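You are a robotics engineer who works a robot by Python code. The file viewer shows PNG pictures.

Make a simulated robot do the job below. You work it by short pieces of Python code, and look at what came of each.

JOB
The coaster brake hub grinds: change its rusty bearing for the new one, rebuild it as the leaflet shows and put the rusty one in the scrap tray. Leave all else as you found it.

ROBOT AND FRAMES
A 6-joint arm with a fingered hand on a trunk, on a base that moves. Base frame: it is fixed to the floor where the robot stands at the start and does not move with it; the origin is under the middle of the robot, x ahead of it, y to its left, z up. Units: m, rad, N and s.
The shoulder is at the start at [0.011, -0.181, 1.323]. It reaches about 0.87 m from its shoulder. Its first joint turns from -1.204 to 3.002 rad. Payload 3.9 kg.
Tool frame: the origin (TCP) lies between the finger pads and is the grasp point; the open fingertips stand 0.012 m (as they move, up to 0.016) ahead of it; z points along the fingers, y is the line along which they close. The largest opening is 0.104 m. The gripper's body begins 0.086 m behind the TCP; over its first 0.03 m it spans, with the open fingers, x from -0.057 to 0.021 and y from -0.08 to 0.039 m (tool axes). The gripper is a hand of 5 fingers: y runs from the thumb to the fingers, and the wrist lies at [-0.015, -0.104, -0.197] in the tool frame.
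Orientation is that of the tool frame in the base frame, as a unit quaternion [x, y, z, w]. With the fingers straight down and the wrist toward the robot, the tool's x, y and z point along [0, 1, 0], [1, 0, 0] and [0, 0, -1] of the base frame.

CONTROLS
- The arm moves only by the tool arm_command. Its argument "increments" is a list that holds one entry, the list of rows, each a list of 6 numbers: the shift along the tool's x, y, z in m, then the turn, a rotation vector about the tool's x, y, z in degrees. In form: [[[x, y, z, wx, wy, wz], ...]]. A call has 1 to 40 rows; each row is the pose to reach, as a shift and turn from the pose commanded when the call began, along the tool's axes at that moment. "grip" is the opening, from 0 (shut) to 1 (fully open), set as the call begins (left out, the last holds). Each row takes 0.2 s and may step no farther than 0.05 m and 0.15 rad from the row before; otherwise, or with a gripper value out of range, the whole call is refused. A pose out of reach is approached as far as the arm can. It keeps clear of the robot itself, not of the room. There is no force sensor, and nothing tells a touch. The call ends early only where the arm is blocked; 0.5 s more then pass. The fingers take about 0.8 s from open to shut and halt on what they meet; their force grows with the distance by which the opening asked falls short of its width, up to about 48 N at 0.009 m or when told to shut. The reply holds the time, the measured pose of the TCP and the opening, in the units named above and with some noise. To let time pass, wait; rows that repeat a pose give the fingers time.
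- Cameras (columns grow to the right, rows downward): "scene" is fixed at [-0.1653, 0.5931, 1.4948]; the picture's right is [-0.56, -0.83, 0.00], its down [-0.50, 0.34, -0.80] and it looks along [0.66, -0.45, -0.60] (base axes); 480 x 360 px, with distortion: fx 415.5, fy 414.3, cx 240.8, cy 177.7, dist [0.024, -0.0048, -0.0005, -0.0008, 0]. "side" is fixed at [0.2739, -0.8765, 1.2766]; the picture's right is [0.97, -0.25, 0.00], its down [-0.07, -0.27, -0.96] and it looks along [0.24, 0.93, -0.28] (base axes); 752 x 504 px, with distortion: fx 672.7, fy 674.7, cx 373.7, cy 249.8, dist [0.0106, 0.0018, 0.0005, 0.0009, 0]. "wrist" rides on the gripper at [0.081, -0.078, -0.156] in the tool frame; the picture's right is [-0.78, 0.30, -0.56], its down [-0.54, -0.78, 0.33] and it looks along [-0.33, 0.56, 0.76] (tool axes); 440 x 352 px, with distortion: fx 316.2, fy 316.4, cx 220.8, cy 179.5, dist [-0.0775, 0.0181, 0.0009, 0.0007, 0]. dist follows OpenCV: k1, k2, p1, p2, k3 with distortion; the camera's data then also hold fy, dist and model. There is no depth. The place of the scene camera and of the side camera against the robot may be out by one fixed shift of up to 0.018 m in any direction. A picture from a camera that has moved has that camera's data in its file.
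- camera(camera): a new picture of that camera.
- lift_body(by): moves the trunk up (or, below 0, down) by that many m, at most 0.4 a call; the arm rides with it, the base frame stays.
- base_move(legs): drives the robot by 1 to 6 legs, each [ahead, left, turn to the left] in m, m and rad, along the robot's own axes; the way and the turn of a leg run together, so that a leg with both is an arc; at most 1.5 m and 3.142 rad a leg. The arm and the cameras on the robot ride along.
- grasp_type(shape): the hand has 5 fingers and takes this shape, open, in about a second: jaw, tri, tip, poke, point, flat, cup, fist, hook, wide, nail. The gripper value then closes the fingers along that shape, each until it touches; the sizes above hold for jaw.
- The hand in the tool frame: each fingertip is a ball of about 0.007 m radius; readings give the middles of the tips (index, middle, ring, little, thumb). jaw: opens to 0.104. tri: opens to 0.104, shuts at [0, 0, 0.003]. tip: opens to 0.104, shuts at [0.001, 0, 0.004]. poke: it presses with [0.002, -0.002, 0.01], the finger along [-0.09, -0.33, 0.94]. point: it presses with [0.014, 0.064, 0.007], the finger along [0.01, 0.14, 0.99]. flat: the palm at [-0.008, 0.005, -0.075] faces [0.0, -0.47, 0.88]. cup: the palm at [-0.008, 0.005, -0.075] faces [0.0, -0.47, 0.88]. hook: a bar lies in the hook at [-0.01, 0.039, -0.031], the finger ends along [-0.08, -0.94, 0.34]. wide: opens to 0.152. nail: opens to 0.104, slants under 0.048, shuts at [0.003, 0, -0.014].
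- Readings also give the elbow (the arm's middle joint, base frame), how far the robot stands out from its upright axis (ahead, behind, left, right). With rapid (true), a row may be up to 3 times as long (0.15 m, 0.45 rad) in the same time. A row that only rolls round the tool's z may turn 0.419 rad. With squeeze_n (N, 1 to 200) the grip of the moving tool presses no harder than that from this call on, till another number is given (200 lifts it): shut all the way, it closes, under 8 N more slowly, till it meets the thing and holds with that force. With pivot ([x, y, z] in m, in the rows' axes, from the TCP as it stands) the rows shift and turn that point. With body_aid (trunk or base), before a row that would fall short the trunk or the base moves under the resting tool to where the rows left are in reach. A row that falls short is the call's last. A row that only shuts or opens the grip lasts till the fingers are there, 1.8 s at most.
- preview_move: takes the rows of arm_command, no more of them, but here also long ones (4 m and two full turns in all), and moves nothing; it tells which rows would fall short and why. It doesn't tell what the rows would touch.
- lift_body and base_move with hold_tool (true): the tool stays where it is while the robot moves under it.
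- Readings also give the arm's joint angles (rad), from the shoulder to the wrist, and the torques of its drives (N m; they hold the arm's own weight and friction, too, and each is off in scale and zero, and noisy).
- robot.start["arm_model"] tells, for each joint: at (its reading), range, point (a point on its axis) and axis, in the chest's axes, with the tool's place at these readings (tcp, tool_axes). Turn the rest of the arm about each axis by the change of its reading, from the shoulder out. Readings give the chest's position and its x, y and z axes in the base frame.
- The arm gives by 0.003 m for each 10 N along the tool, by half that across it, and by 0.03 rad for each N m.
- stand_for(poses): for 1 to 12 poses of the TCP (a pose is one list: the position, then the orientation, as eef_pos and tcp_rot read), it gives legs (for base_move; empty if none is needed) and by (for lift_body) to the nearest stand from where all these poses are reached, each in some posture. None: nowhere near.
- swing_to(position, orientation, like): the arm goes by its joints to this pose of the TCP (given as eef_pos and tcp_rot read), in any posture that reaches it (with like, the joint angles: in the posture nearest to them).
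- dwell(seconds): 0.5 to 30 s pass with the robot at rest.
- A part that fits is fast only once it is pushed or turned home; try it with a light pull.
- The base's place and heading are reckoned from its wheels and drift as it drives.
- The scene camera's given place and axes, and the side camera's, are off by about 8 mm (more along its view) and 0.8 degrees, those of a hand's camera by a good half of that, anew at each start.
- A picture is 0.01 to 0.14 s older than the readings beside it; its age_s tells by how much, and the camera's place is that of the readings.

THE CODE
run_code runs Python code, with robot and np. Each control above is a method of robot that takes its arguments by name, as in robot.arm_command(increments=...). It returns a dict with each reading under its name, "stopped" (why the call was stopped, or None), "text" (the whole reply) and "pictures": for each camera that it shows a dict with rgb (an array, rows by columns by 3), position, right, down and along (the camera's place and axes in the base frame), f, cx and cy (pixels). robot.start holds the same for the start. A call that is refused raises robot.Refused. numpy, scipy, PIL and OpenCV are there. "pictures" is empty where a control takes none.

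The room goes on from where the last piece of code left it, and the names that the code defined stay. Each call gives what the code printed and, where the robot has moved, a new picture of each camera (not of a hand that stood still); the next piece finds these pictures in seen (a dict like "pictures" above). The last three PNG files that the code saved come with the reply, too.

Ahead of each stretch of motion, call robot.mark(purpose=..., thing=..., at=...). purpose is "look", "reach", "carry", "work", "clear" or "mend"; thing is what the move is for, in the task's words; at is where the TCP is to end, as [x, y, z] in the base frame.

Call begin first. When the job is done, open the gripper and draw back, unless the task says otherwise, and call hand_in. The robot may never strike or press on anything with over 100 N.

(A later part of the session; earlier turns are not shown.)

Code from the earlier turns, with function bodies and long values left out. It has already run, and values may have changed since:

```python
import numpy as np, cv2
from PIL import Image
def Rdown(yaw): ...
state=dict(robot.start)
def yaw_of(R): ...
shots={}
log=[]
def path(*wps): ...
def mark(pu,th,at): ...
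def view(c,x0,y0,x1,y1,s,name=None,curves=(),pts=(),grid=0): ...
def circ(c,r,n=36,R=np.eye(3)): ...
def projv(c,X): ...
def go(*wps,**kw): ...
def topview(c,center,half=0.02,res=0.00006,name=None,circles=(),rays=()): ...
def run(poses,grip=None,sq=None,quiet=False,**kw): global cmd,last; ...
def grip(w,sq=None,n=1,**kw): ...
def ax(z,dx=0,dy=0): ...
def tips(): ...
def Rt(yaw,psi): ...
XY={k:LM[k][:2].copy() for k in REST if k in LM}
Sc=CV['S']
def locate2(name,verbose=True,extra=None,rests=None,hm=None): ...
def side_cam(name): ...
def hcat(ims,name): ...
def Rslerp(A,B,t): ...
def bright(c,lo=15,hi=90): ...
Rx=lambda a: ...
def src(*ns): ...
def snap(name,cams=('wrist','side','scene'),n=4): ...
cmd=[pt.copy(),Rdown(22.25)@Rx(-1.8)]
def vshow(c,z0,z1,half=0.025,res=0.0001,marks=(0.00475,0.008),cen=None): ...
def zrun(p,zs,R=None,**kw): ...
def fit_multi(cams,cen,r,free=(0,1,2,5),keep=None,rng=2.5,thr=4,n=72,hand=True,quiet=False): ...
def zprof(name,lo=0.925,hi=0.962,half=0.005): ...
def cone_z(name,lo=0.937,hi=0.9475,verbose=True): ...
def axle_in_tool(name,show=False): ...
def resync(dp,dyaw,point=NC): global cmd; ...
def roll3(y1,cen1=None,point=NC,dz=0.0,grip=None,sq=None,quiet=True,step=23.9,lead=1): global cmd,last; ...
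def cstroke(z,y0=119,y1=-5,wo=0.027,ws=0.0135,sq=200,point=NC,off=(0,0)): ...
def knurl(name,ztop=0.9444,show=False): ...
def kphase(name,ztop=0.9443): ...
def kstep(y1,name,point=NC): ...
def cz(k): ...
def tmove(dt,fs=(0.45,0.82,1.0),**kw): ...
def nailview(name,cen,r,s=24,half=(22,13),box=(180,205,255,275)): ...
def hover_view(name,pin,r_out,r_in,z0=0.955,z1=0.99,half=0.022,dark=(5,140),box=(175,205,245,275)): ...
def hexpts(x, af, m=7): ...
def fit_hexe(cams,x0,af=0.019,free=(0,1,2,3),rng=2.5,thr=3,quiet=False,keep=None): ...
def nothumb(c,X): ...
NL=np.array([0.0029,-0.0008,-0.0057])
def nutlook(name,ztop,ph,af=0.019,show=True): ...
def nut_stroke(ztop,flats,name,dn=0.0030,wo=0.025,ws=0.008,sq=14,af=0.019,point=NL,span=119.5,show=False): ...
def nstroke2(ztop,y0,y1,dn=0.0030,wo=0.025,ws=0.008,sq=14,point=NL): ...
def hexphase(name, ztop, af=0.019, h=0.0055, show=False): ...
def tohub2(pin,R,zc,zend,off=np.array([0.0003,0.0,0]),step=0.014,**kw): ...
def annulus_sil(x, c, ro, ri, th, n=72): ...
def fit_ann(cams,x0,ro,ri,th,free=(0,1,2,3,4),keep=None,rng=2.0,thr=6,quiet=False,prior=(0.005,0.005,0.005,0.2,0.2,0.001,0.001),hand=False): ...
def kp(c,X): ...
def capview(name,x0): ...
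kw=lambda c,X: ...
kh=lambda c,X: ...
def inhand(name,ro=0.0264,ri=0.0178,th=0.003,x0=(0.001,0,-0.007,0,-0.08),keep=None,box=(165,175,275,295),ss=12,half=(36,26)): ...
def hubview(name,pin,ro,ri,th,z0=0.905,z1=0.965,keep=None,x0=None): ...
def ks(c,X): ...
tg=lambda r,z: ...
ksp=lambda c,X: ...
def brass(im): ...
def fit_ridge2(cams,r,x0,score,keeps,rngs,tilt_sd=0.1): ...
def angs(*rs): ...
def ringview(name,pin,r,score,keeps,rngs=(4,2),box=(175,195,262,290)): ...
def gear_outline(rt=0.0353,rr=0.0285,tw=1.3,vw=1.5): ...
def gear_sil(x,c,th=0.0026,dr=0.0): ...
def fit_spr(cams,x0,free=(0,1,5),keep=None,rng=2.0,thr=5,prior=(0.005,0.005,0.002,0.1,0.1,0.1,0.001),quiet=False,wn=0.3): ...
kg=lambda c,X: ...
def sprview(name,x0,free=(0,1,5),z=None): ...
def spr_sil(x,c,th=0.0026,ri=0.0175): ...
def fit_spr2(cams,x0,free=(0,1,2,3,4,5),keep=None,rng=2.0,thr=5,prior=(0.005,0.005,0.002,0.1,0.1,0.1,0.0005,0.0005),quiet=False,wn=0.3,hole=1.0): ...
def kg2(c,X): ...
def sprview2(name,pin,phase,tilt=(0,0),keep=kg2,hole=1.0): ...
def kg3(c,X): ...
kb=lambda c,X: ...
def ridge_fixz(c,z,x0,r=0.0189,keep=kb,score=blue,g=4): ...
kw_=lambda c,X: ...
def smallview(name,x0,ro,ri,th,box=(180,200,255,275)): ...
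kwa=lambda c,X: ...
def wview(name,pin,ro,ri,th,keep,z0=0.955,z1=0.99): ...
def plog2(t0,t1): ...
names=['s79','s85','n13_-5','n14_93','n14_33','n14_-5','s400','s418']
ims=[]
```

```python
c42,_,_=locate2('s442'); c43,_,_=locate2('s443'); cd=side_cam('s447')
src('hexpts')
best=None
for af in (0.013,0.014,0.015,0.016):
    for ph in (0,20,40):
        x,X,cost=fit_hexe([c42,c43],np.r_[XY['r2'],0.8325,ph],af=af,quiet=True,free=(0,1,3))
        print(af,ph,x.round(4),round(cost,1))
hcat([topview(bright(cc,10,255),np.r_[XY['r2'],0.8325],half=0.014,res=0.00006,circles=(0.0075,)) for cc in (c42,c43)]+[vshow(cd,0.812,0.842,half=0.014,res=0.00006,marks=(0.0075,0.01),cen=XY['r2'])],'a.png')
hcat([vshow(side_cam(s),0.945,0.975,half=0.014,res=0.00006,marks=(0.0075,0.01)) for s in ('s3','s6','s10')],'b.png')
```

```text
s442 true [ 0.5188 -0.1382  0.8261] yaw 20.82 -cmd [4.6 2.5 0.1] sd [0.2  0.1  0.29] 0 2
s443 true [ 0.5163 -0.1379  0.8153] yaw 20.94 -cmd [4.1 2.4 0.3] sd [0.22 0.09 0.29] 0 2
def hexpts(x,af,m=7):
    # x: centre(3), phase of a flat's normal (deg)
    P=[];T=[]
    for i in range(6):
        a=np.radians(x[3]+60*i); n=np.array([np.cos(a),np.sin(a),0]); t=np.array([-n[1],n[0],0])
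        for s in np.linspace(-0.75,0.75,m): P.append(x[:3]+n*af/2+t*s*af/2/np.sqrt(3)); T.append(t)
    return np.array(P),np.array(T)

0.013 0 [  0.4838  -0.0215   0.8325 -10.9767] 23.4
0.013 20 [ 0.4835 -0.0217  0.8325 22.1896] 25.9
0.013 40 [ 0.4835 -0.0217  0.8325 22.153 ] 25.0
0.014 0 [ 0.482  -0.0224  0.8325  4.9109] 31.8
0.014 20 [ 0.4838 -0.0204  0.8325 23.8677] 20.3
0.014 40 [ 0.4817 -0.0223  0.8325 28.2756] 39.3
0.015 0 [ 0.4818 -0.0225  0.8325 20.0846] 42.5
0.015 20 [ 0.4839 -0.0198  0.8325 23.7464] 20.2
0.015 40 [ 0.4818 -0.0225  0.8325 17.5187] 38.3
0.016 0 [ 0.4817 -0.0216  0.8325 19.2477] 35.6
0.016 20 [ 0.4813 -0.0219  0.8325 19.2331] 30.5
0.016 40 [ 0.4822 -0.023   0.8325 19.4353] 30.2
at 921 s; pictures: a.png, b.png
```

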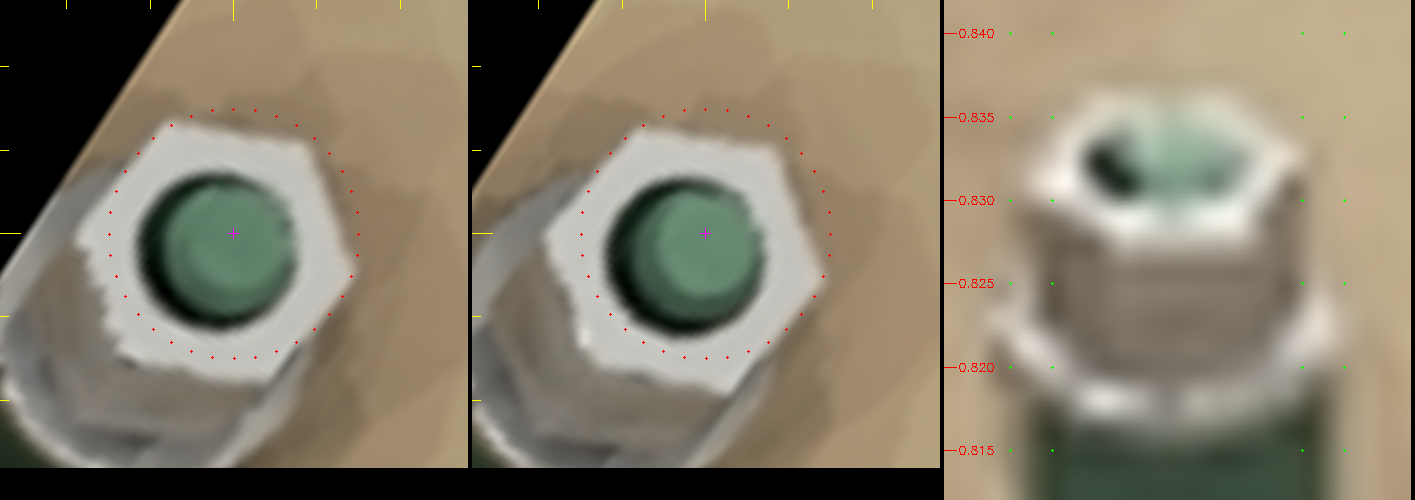

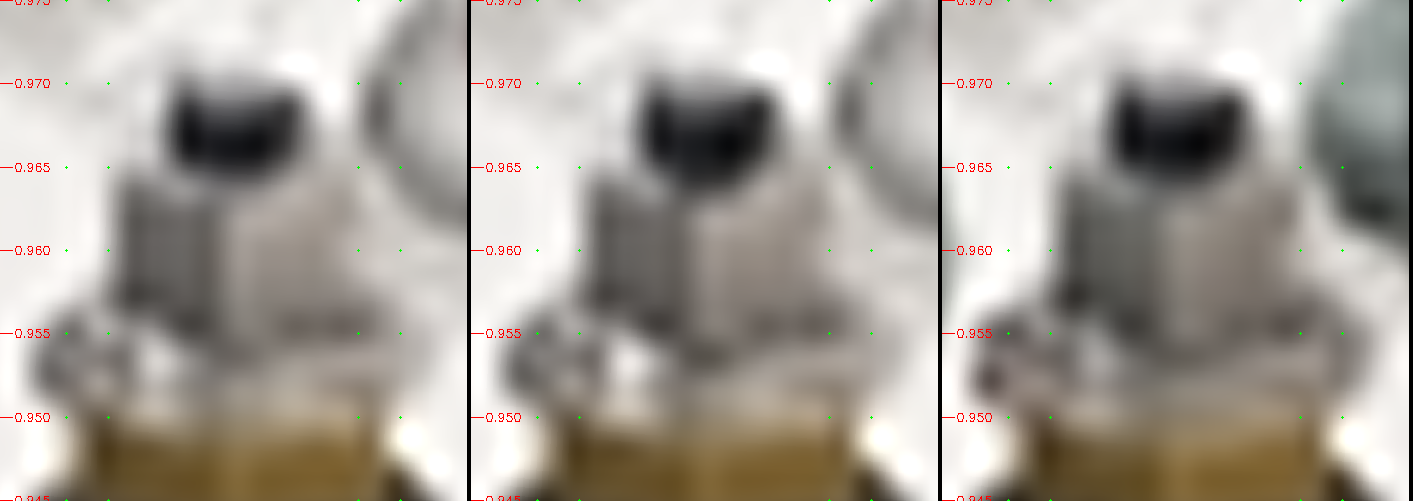

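```python
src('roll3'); print(NL)
Rn=Rt(20.5,0)@Rx(-2.3); pn=np.array([0.0034,-0.0008,-0.0083]); T0=np.r_[0.4822,-0.0220,0.8320]
pe=T0-Rn@pn-np.array([0.003,0.0025,0.0]); print(pe)
mark('reach','axle nut',pe)
p0=cmd[0].copy(); v=pe[:2]-p0[:2]; v/=np.linalg.norm(v)
run(path((np.r_[p0[:2],0.966],cmd[1],0.012),(np.r_[p0[:2]+v*0.015,0.972],cmd[1],0.025)),quiet=True)
go((np.r_[p0[:2]+v*0.06,0.966],Rslerp(cmd[1],Rn,0.4),0.046),(np.r_[pe[:2]-v*0.010,pe[2]+0.04],Rn,0.047),(pe+[0,0,0.010],Rn,0.015),grip=0.018,sq=200)
def nutview(name,x0,free=(0,1,3),box=(185,205,250,268)):
    d=snap(name,n=8); c,pt,R_=locate2(name); cd=side_cam(name)
    keep=lambda c,X:(projv(c,X)[:,1]<247)*1.0
    h=fit_multi([c],x0[:3],0.00475,free=(0,1),hand=False,quiet=True)
    x,X,cost=fit_hexe([c],np.r_[h[0],x0[3]],af=0.0146,free=free,keep=keep,rng=1.5); q=R_.T@(h[0]-pt); print('hole top in tool',(q*1e3).round(1),'hex',(R_.T@(x[:3]-pt)*1e3).round(1),'flats-yaw %.1f'%((x[3]-yaw_of(R_)+30)%60-30))
    ft=np.array(state['fingertips']); N=np.array([pt+R_@(ft[i]+[dx+0.0008,sg*dy,0.0078]) for i,sg in ((0,1),(4,-1)) for dx in np.linspace(-0.004,0.004,5) for dy in (-0.0043,0.003)])
    u=projv(cd,x[:3]).round().astype(int)
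    hcat([view(bright(c,10,240),*box,9,curves=[(X,(255,0,0)),(h[2],(0,255,255))]),view(cd,u[0]-22,u[1]-18,u[0]+22,u[1]+14,18,curves=[(N,(0,255,255)),(X,(255,0,0))])],'a.png'); return c,pt,R_,x,q
c,pt,R_,xn,q=nutview('s448',np.r_[T0,21])
```

```text
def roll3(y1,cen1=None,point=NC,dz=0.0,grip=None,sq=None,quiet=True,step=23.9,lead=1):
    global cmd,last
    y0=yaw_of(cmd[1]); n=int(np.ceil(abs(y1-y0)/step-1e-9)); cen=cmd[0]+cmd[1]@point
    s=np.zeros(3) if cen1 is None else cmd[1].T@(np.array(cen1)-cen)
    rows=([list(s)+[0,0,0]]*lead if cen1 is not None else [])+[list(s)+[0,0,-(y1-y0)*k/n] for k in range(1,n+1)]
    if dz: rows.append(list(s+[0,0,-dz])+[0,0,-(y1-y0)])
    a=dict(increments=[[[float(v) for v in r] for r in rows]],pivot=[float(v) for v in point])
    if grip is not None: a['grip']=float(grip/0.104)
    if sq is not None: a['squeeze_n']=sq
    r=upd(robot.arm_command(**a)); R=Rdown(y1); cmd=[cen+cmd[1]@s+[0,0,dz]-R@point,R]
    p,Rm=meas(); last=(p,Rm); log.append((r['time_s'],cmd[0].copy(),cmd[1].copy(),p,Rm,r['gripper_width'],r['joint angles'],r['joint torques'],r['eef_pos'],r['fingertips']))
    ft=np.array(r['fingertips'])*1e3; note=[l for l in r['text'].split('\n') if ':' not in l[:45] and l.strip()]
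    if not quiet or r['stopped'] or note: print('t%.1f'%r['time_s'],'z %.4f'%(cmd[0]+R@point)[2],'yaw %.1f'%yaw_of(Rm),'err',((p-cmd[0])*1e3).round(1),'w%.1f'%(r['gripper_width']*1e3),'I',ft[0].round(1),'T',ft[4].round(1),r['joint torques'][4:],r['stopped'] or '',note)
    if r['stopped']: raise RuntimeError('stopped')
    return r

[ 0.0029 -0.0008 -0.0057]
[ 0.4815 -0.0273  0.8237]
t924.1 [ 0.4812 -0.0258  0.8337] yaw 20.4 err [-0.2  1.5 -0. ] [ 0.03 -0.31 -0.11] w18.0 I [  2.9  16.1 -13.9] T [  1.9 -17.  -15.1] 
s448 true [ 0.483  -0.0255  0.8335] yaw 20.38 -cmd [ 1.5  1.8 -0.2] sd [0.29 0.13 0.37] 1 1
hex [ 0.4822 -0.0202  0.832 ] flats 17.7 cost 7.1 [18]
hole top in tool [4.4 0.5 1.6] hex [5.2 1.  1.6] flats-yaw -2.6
at 924 s; pictures: scene, wrist, side, a.png
```

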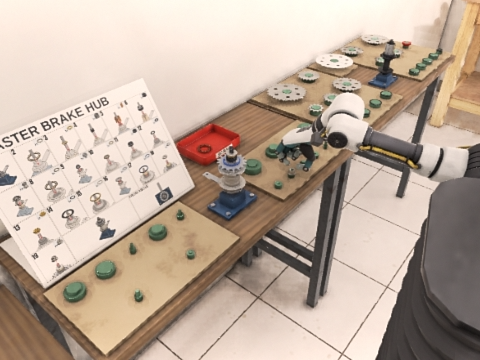

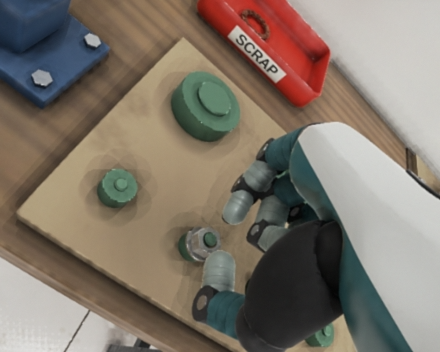

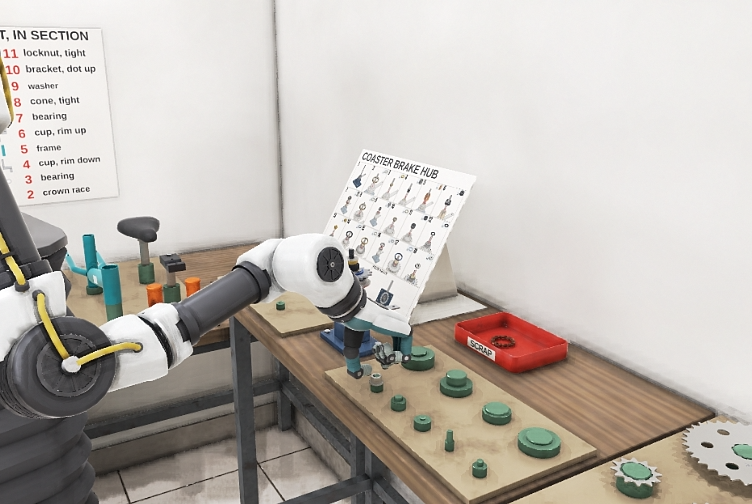

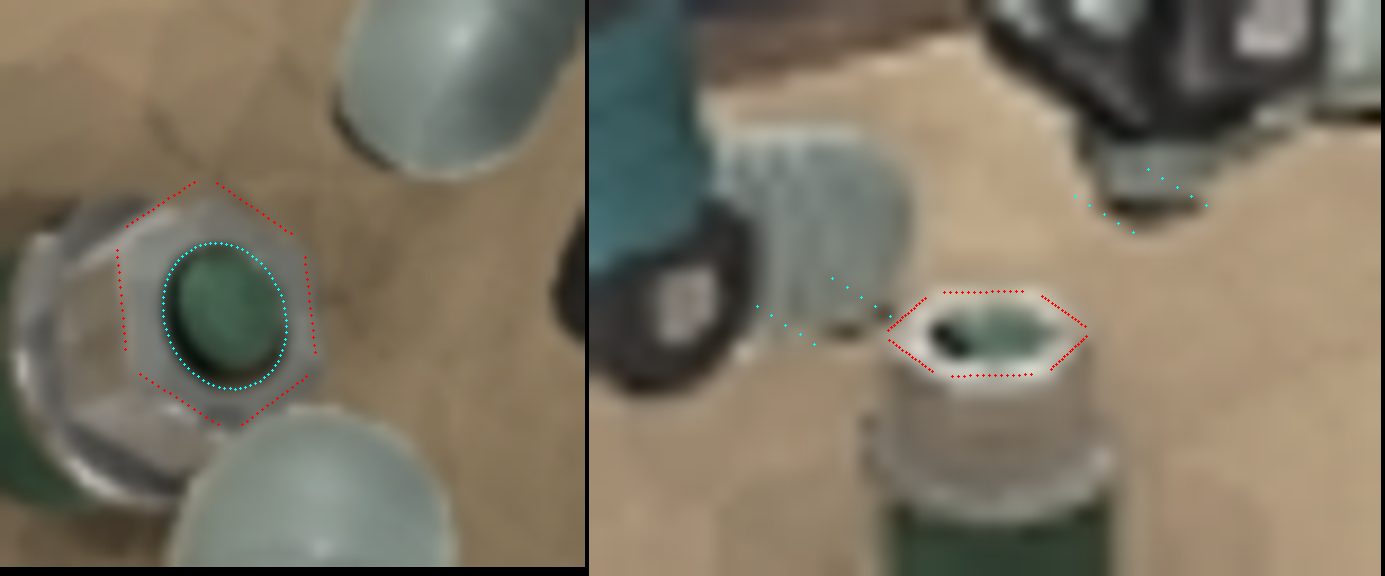

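```python
tmove(q-np.array([0.0034,-0.0006,-0.0085]),fs=(0.4,0.8,1.0))
grip(0.002,9)
c,pt,R_,xn,q=nutview('s449',np.r_[0.4822,-0.021,0.832,21])
```

```text
t925.6 [ 0.4831 -0.0236  0.8224] yaw 20.4 err [ 0.6  2.2 -1.3] [ 0.06 -0.12 -0.14] w18.0 I [  2.9  16.1 -13.9] T [  1.9 -17.  -15.1] 
t927.0 [ 0.4832 -0.0236  0.8229] yaw 20.4 err [ 0.7  2.2 -0.9] [ 0.05 -0.14 -0.14] w9.7 I [  2.6  12.  -12.9] T [  1.9 -13.9 -15.3] 
s449 true [ 0.4847 -0.0233  0.824 ] yaw 20.40 -cmd [2.2 2.5 0.3] sd [0.37 0.12 0.65] 1 1
hex [ 0.4827 -0.0213  0.832 ] flats 16.4 cost 4.8 [20]
hole top in tool [ 2.9 -1.  -8.1] hex [ 2.6 -0.9 -8.1] flats-yaw -4.0
at 927 s; pictures: scene, wrist, side, a.png
```

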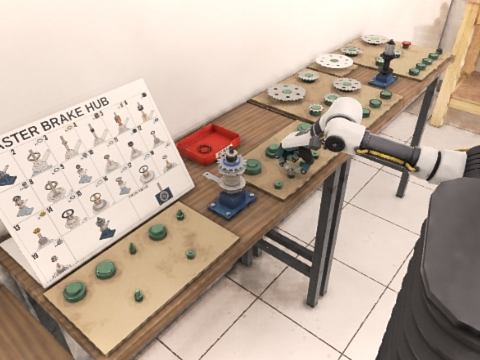

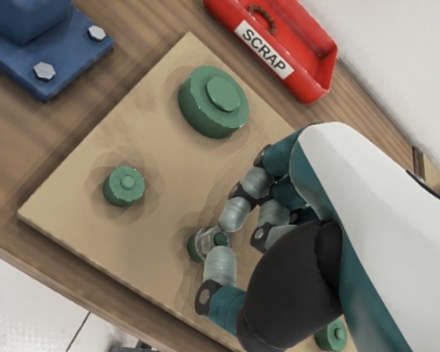

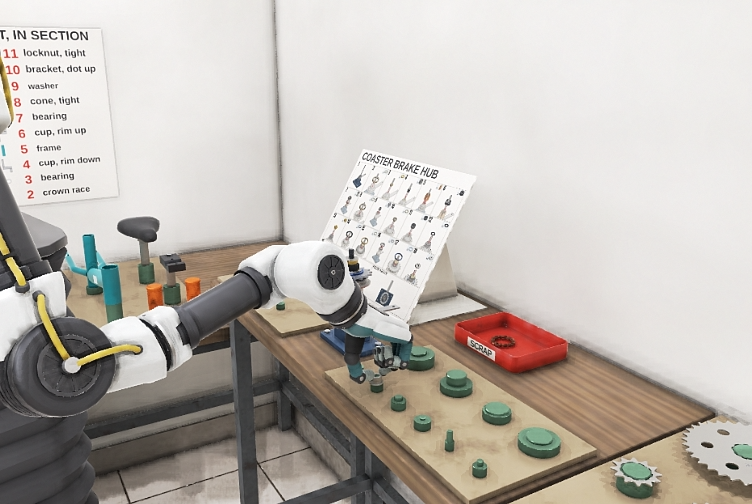

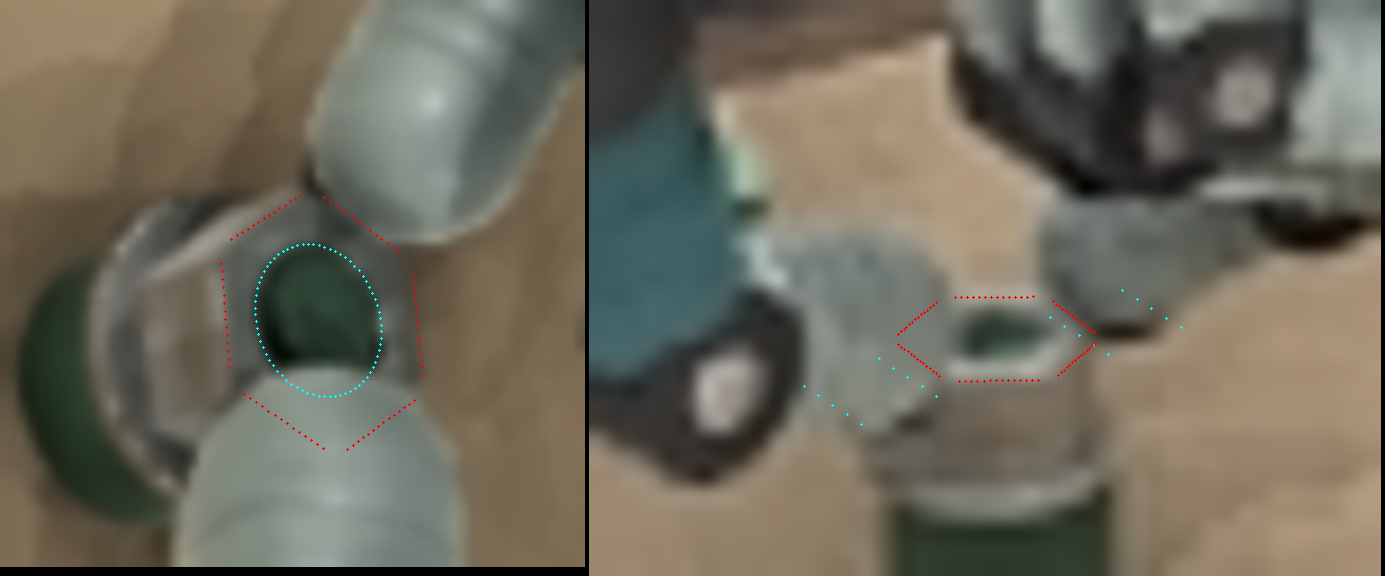

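```python
mark('carry','axle nut',ax(0.9615))
p=cmd[0].copy(); zrun(p,[p[2]+0.003,p[2]+0.008,p[2]+0.014,p[2]+0.022])
d=snap('s450',n=8); c,pt,R_=locate2('s450'); cd=side_cam('s450')
g=pt+R_@np.array([0.003,-0.001,-0.008]); u=projv(cd,g).round().astype(int)
hcat([view(bright(c,10,240),185,205,250,268,9),vshow(cd,g[2]-0.018,g[2]+0.016,half=0.022,res=0.00006,marks=(0.0075,0.01),cen=g[:2])],'a.png'); print(g)
```

```text
t928.2 [ 0.4825 -0.0237  0.8447] yaw 20.2 err [-0.   2.1 -1.1] [ 0.02 -0.27 -0.28] w9.1 I [  2.9  11.  -13.2] T [  1.9 -13.9 -15.3] 
s450 true [ 0.4853 -0.0231  0.8449] yaw 20.37 -cmd [ 2.8  2.7 -0.8] sd [0.29 0.11 0.55] 1 1
[ 0.483  -0.0208  0.8529]
at 928 s; pictures: scene, wrist, side, a.png
```

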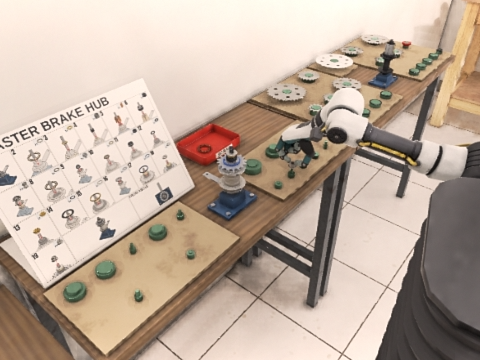

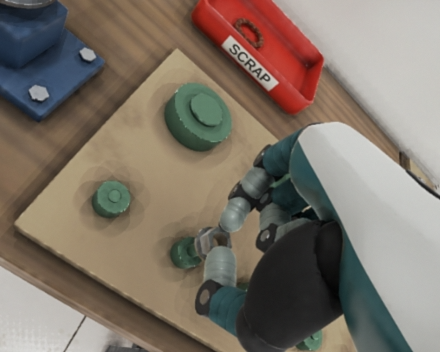

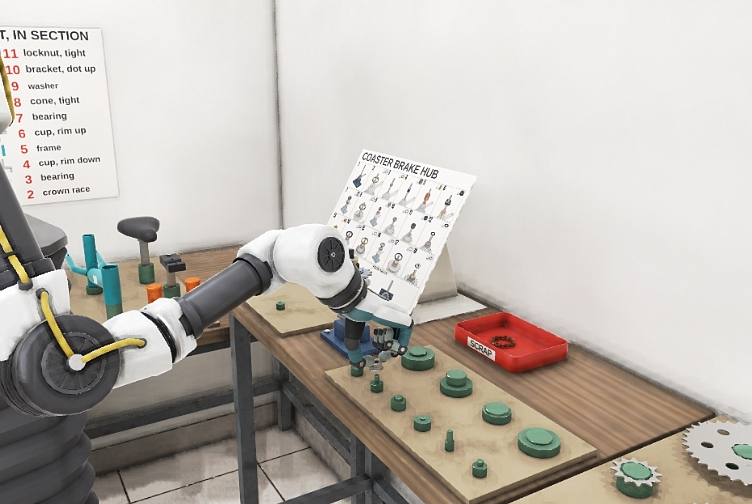

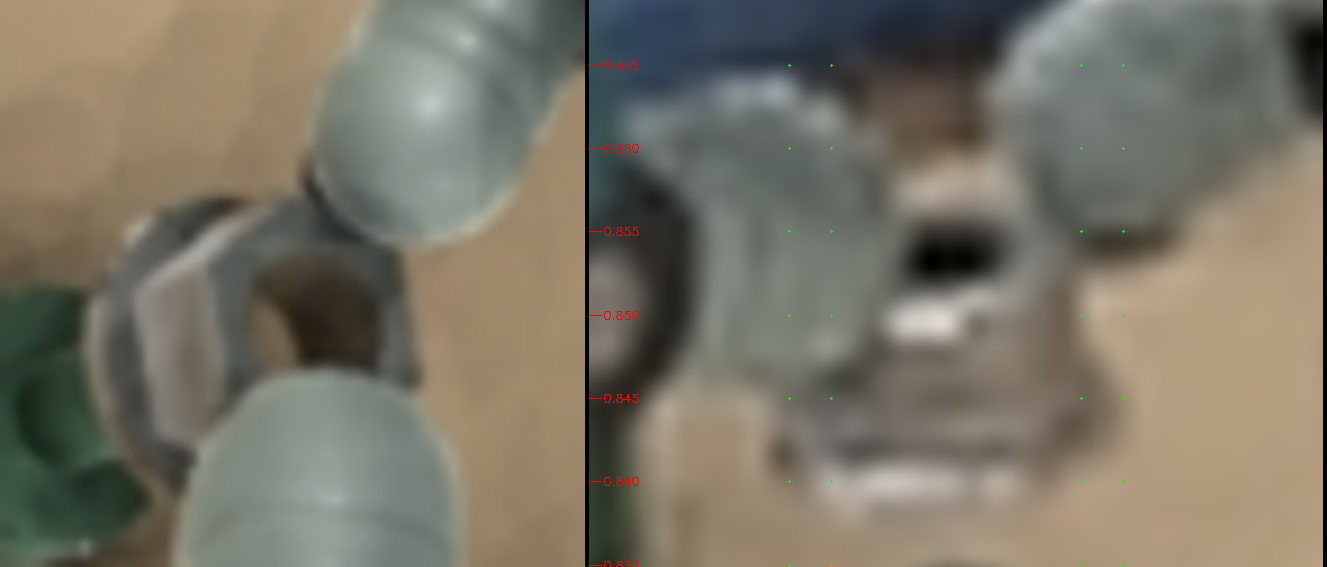

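```python
pin=np.array([0.0031,-0.0010,-0.0080]); R=Rt(20,0)@Rx(-2.0); pb=pin+np.array([0,0,0.0112])
off=np.array([0.0012,0.0028,0])
pe=np.r_[(ax(0)-R@pb)[:2],0.9777]-off; p0=cmd[0].copy(); v=p0[:2]-pe[:2]; v/=np.linalg.norm(v); zc=0.982
go((p0+np.r_[-v*0.008,0.022],R,0.024),(np.r_[pe[:2]+v*0.095,zc-0.02],R,0.034),(np.r_[pe[:2]+v*0.06,zc],R,0.04),(np.r_[pe[:2]+v*0.015,zc],R,0.024),(np.r_[pe[:2]+v*0.002,zc-0.001],R,0.015),(pe,R,0.01))
def nview(name,z0=0.955,z1=0.995):
    d=snap(name,n=10); c,pt,R_=locate2(name); cd=side_cam(name); sc=dict(Sc); sc['rgb']=d['scene']['rgb']
    h=fit_multi([c],pt+R_@pin,0.00475,free=(0,1),hand=False,quiet=True,keep=lambda c,X,a:(projv(c,X)[:,1]<245)*1.0); print('top',h[0],'in tool',(R_.T@(h[0]-pt)*1e3).round(1),'-ax',((h[0]-ax(0))[:2]*1e3).round(2))
    f=fit_multi([c],pt+R_@(pin+[0,0,0.0105]),0.0100,free=(0,1),hand=False,quiet=True,keep=lambda c,X,a:(projv(c,X)[:,0]<207)*1.0); print('flange',f[0],'-ax',((f[0]-ax(0))[:2]*1e3).round(2))
    mk=(0.0042,0.010)
    hcat([view(bright(c,5,200),180,205,250,275,7,curves=[(h[2],(255,0,0)),(f[2],(0,255,255)),(circ(ax(0.9695),0.0042,24),(255,255,0))]),vshow(cd,z0,z1,half=0.02,res=0.00008,marks=mk),vshow(sc,z0,z1,half=0.02,res=0.00008,marks=mk)],'a.png'); return c,pt,R_,cd,sc
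c,pt,R_,cd,sc=nview('s451')
```

```text
t931.2 [0.4903 0.1603 0.9761] yaw 20.3 err [ 0.5  1.8 -1.6] [-0.33 -0.16  0.27] w9.3 I [  2.9  11.  -13.2] T [  1.9 -13.9 -15.3] 
s451 true [0.4908 0.1612 0.9765] yaw 20.35 -cmd [ 1.   2.7 -1.2] sd [0.26 0.24 0.28] 19 1
top [0.4879 0.1634 0.9844] in tool [ 3.  -1.7 -8. ] -ax [-1.19 -0.54]
flange [0.4876 0.1635 0.9739] -ax [-1.55 -0.37]
at 931 s; pictures: scene, wrist, side, a.png
```

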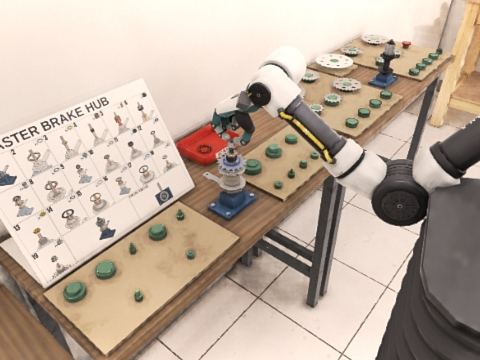

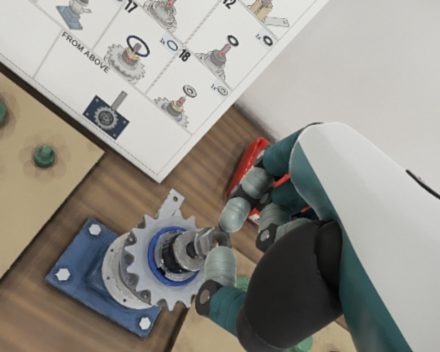

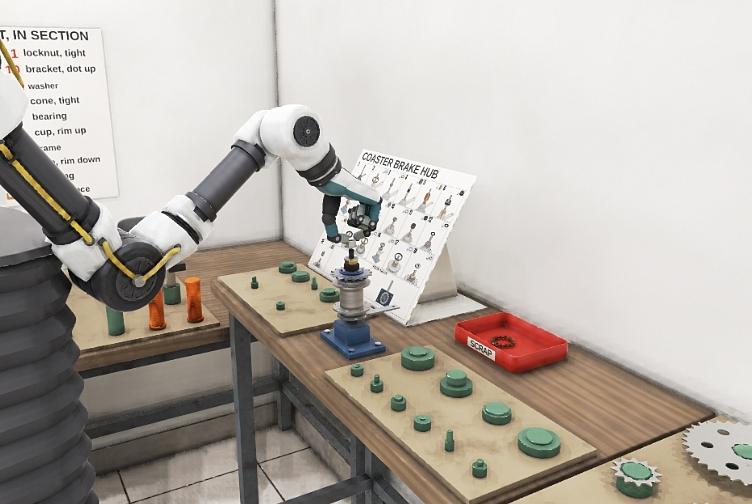

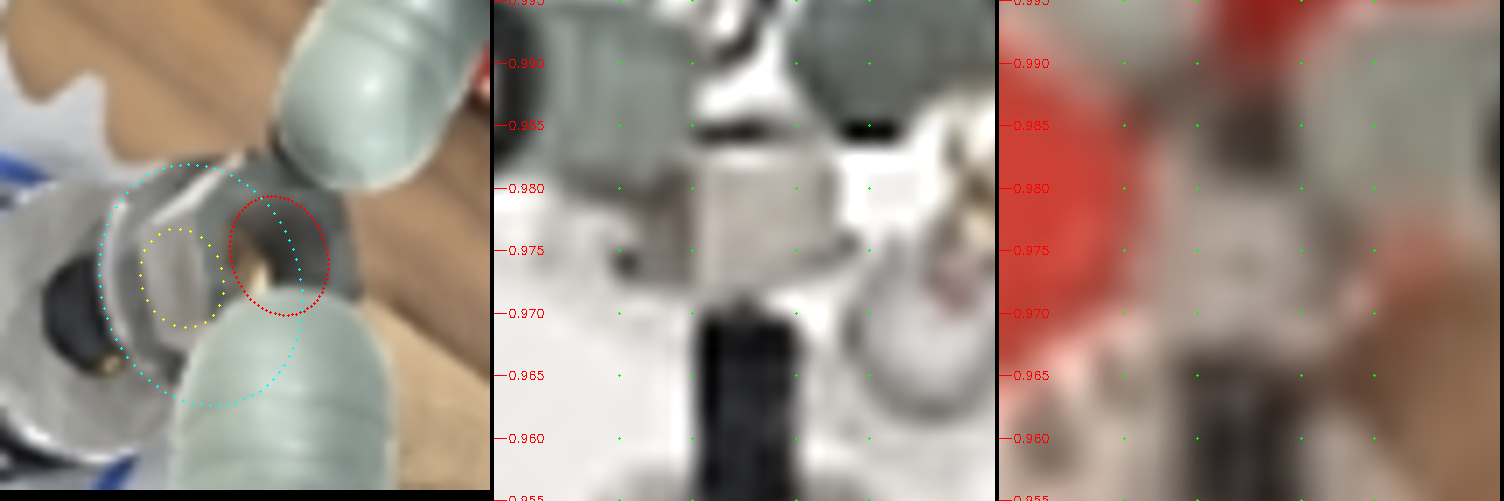

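```python
p=cmd[0]+[0.0011,0.0002,0]
zrun(p,[p[2]-0.0003,p[2]-0.002,p[2]-0.004,p[2]-0.006,p[2]-0.008]); tips()
c,pt,R_,cd,sc=nview('s452',0.948,0.988)
```

```text
t932.7 [0.492  0.1601 0.9676] yaw 20.4 err [ 1.1  1.4 -2.1] [-0.37 -0.15  0.36] w9.3 I [  2.9  11.  -13.2] T [  1.9 -13.9 -15.3] 
tips [[2.9, 11.0, -13.2], [-8.9, -1.8, -58.7], [1.9, -13.9, -15.3]] tau [17.67, -0.37, -0.07, 5.23, -0.65, 1.07, 0.04]
s452 true [0.4917 0.1614 0.968 ] yaw 20.38 -cmd [ 0.9  2.7 -1.7] sd [0.23 0.23 0.27] 18 1
top [0.4892 0.1639 0.9759] in tool [ 3.2 -1.2 -8. ] -ax [0.12 0.02]
flange [0.4885 0.164  0.9654] -ax [-0.65  0.09]
at 933 s; pictures: scene, wrist, side, a.png
```

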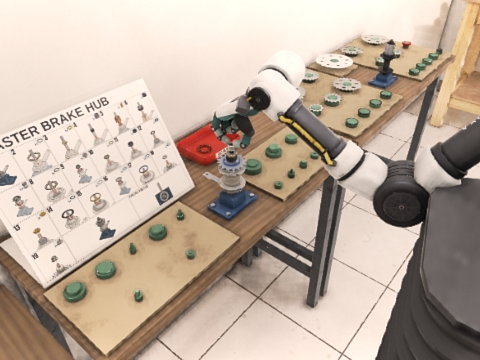

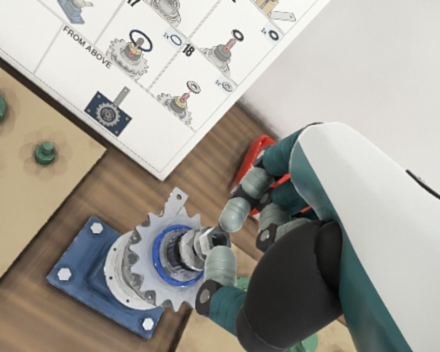

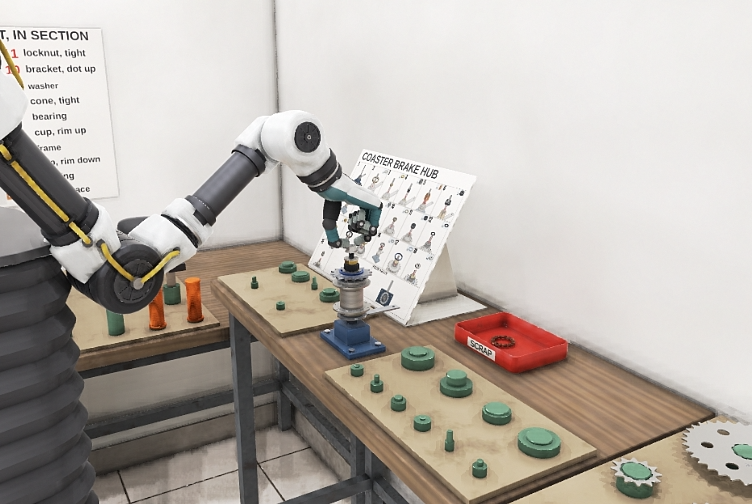

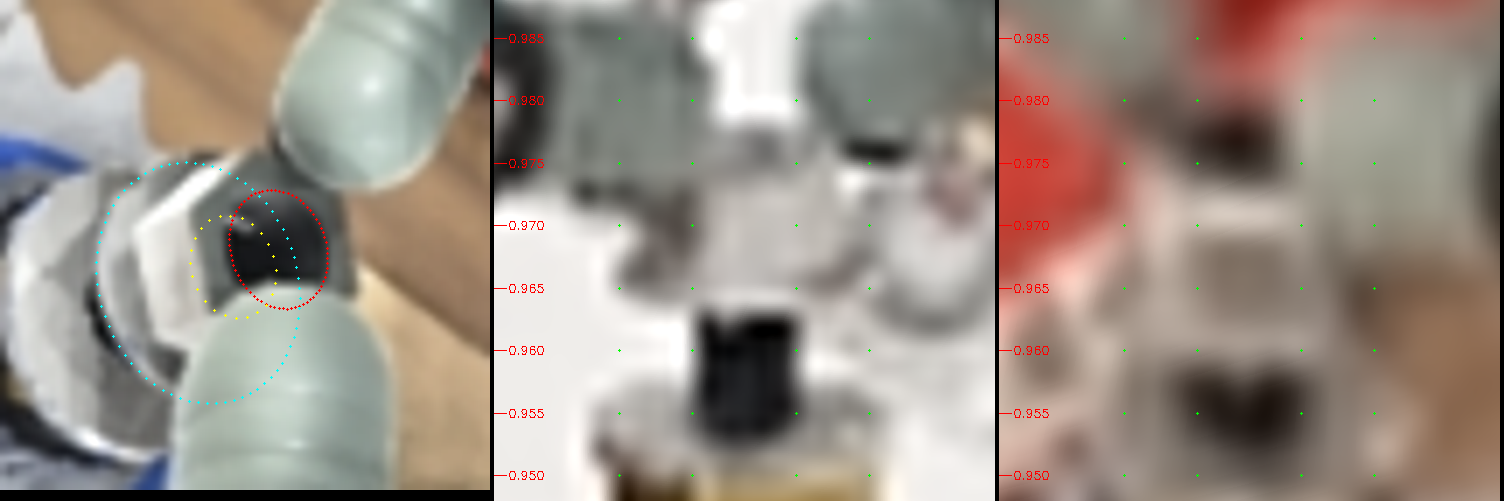

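```python
cen=cmd[0]+cmd[1]@pin+[-0.0002,0,0]; R0=cmd[1].copy(); R1=Rdown(20)
run([(cen+[0,0,-dz]-Rslerp(R0,R1,f)@pin,Rslerp(R0,R1,f)) for f,dz in ((0.2,0.003),(0.5,0.006),(0.8,0.008),(1,0.009))]); tips()
c,pt,R_,cd,sc=nview('s453',0.945,0.985)
```

```text
t933.8 [0.4905 0.1618 0.9611] yaw 20.3 err [0.1 3.2 0.5] [ 0.18 -0.34  0.34] w9.3 I [  2.9  11.  -13.2] T [  1.9 -13.9 -15.3] 
tips [[2.9, 11.0, -13.2], [-8.9, -1.8, -58.7], [1.9, -13.9, -15.3]] tau [16.49, -1.55, -0.08, 4.2, -0.2, 0.61, 0.05]
s453 true [0.4913 0.1613 0.9614] yaw 20.28 -cmd [0.8 2.8 0.8] sd [0.44 0.24 0.43] 17 2
top [0.489  0.1641 0.9694] in tool [ 3.4 -1.2 -8. ] -ax [-0.14  0.17]
flange [0.4887 0.1646 0.9589] -ax [-0.35  0.75]
at 934 s; pictures: scene, wrist, side, a.png
```

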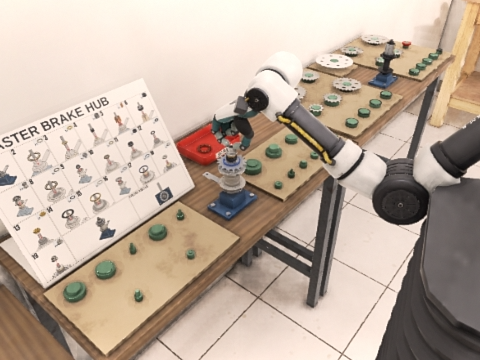

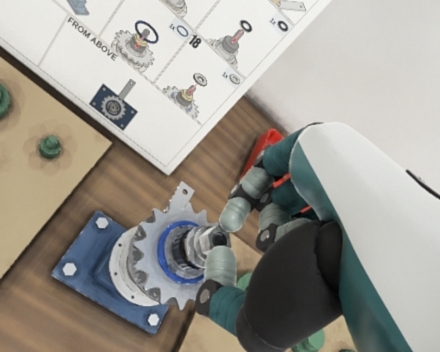

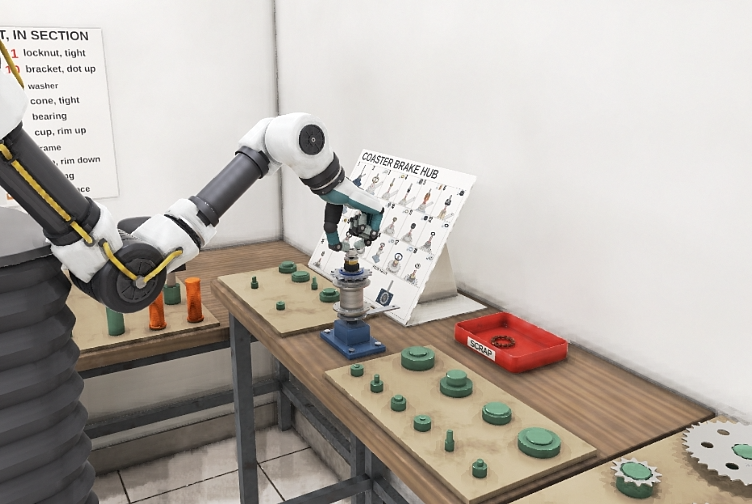

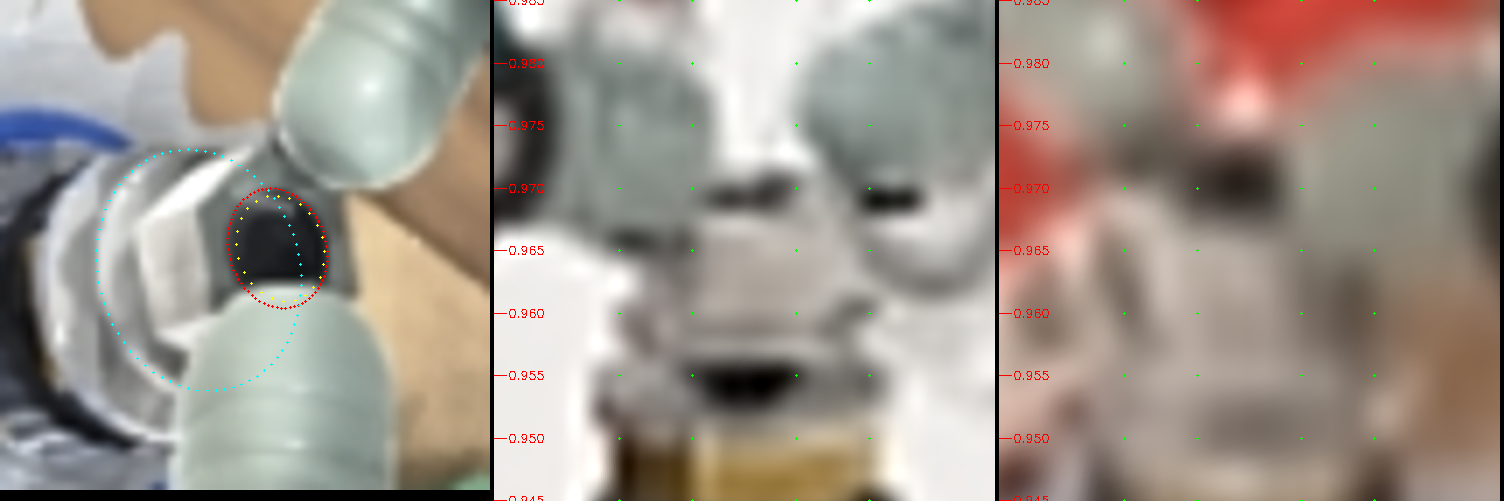

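```python
mark('work','axle nut',ax(0.9575))
cmd[0]=cmd[0]+np.array([0.0006,0.0026,-0.001])
NA=np.array([0.0031,-0.0010,-0.0057])
roll3(-4.3,None,NA,quiet=False); turned=24.3
def astroke(y0=115.7,y1=-4.3,sq=13):
    global turned
    zt=0.9694-turned/360*0.001
    roll3(y0,ax(zt-0.0024),NA,grip=0.018,sq=200); grip(0.002,sq,quiet=True); roll3(y1,None,NA,quiet=False); turned+=y0-y1
def acheck(name):
    d=snap(name,('wrist','side'),n=4); cc,ptk,Rk=locate2(name,verbose=False)
    return np.vstack([cv2.resize(topview(bright(cc,5,220),ax(0.9694-turned/360*0.001),half=0.012,res=0.00008),(300,300)),cv2.resize(vshow(side_cam(name),0.948,0.978,half=0.015,res=0.0001,marks=(0.0042,0.01)),(300,300))])
ims=[acheck('a0')]
for i in range(3):
    astroke(); ims.append(acheck('a%d'%(i+1)))
hcat(ims,'a.png'); print(turned)
```

```text
t934.7 z 0.9654 yaw -4.2 err [ 0.5 -0.8  2. ] w9.5 I [  3.1  11.7 -12.9] T [  1.9 -13.9 -15.3] [-0.56, 0.21, 0.01]  []
t939.7 z 0.9669 yaw -4.2 err [ 0.  -2.7 -0.6] w9.1 I [  4.2  11.  -13.2] T [  3.2 -13.8 -14.9] [-0.96, 0.89, 0.03]  []
t945.4 z 0.9666 yaw -4.3 err [ 0.1 -1.3  0.4] w9.5 I [  2.7  12.  -13.5] T [  3.  -14.3 -15.4] [-1.11, 0.61, 0.0]  []
t951.8 z 0.9663 yaw -4.0 err [ 0.1 -1.8 -0.3] w8.6 I [  2.7  10.3 -13. ] T [  2.2 -14.7 -15.1] [-0.79, 1.35, 0.08]  []
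384.3
at 952 s; pictures: scene, wrist, side, a.png
```

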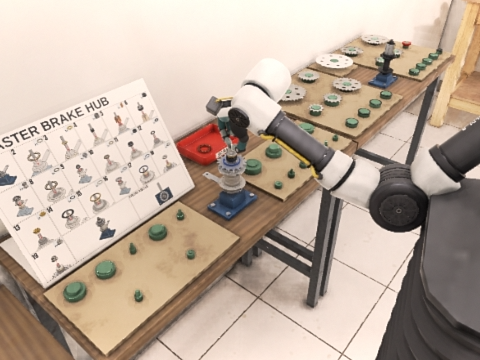

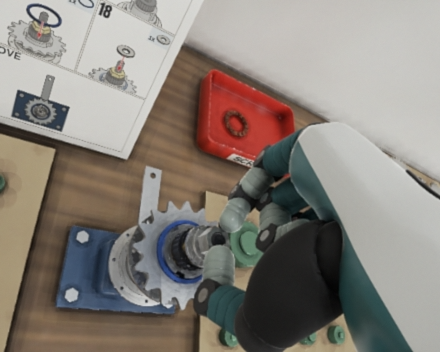

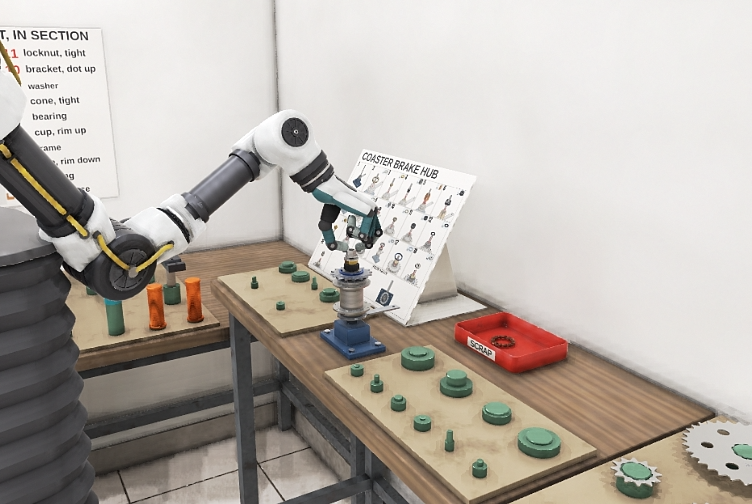

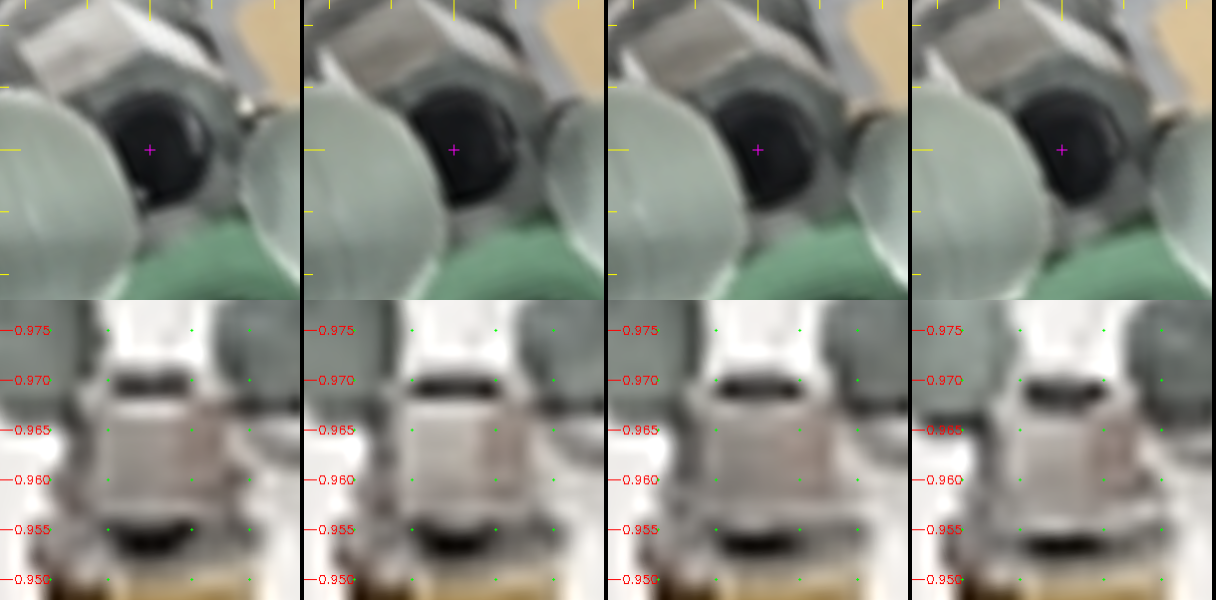

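```python
ims=[]
for i in range(8):
    astroke(); 
    if i%2: ims.append(acheck('a%d'%(i+4)))
    e=last[0]-cmd[0]
    if np.linalg.norm(e[:2])>0.0042 or abs(state['joint torques'][6])>0.17 or state['gripper_width']<0.006: print('load?'); ims.append(acheck('a%d'%(i+4))); break
hcat(ims,'a.png'); print(turned)
```

```text
t957.5 z 0.9659 yaw -4.2 err [ 0.7 -1.3 -0.1] w9.3 I [  2.8  11.3 -12.5] T [  2.5 -14.  -15.3] [-1.24, 1.48, 0.05]  []
t964.2 z 0.9656 yaw -4.1 err [-1.3 -0.8  0.1] w8.4 I [  2.9  12.6 -13.3] T [  2.6 -14.5 -14.7] [-0.65, 1.23, 0.04]  []
t970.0 z 0.9653 yaw -4.4 err [ 0.8 -1.3  1.3] w9.3 I [  2.5  10.6 -12.3] T [  3.3 -13.6 -15.4] [-0.86, 1.14, 0.07]  []
t976.3 z 0.9649 yaw -4.3 err [-0.4 -1.8  0.3] w9.6 I [  3.6  11.  -13.9] T [  2.9 -13.7 -14.8] [-1.09, 1.21, 0.05]  []
t981.8 z 0.9646 yaw -4.2 err [-0.6 -1.3  0.7] w8.6 I [  4.5  10.2 -13. ] T [  2.8 -14.2 -15.3] [-1.02, 1.52, 0.08]  []
t987.4 z 0.9643 yaw -4.2 err [-0.2 -2.2  0.8] w9.1 I [  4.4  10.8 -13.4] T [  3.1 -13.5 -15.1] [-0.97, 1.36, 0.08]  []
t992.8 z 0.9639 yaw -4.4 err [-0.1 -2.4  0.1] w8.7 I [  2.9  10.7 -13.3] T [  3.  -13.9 -15.7] [-0.89, 1.32, 0.09]  []
t998.2 z 0.9636 yaw -4.2 err [-0.6 -1.2  0.8] w8.1 I [  2.7  11.9 -12.5] T [  2.7 -14.4 -15. ] [-0.97, 1.46, 0.08]  []
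1344.3
at 998 s; pictures: scene, wrist, side, a.png
```

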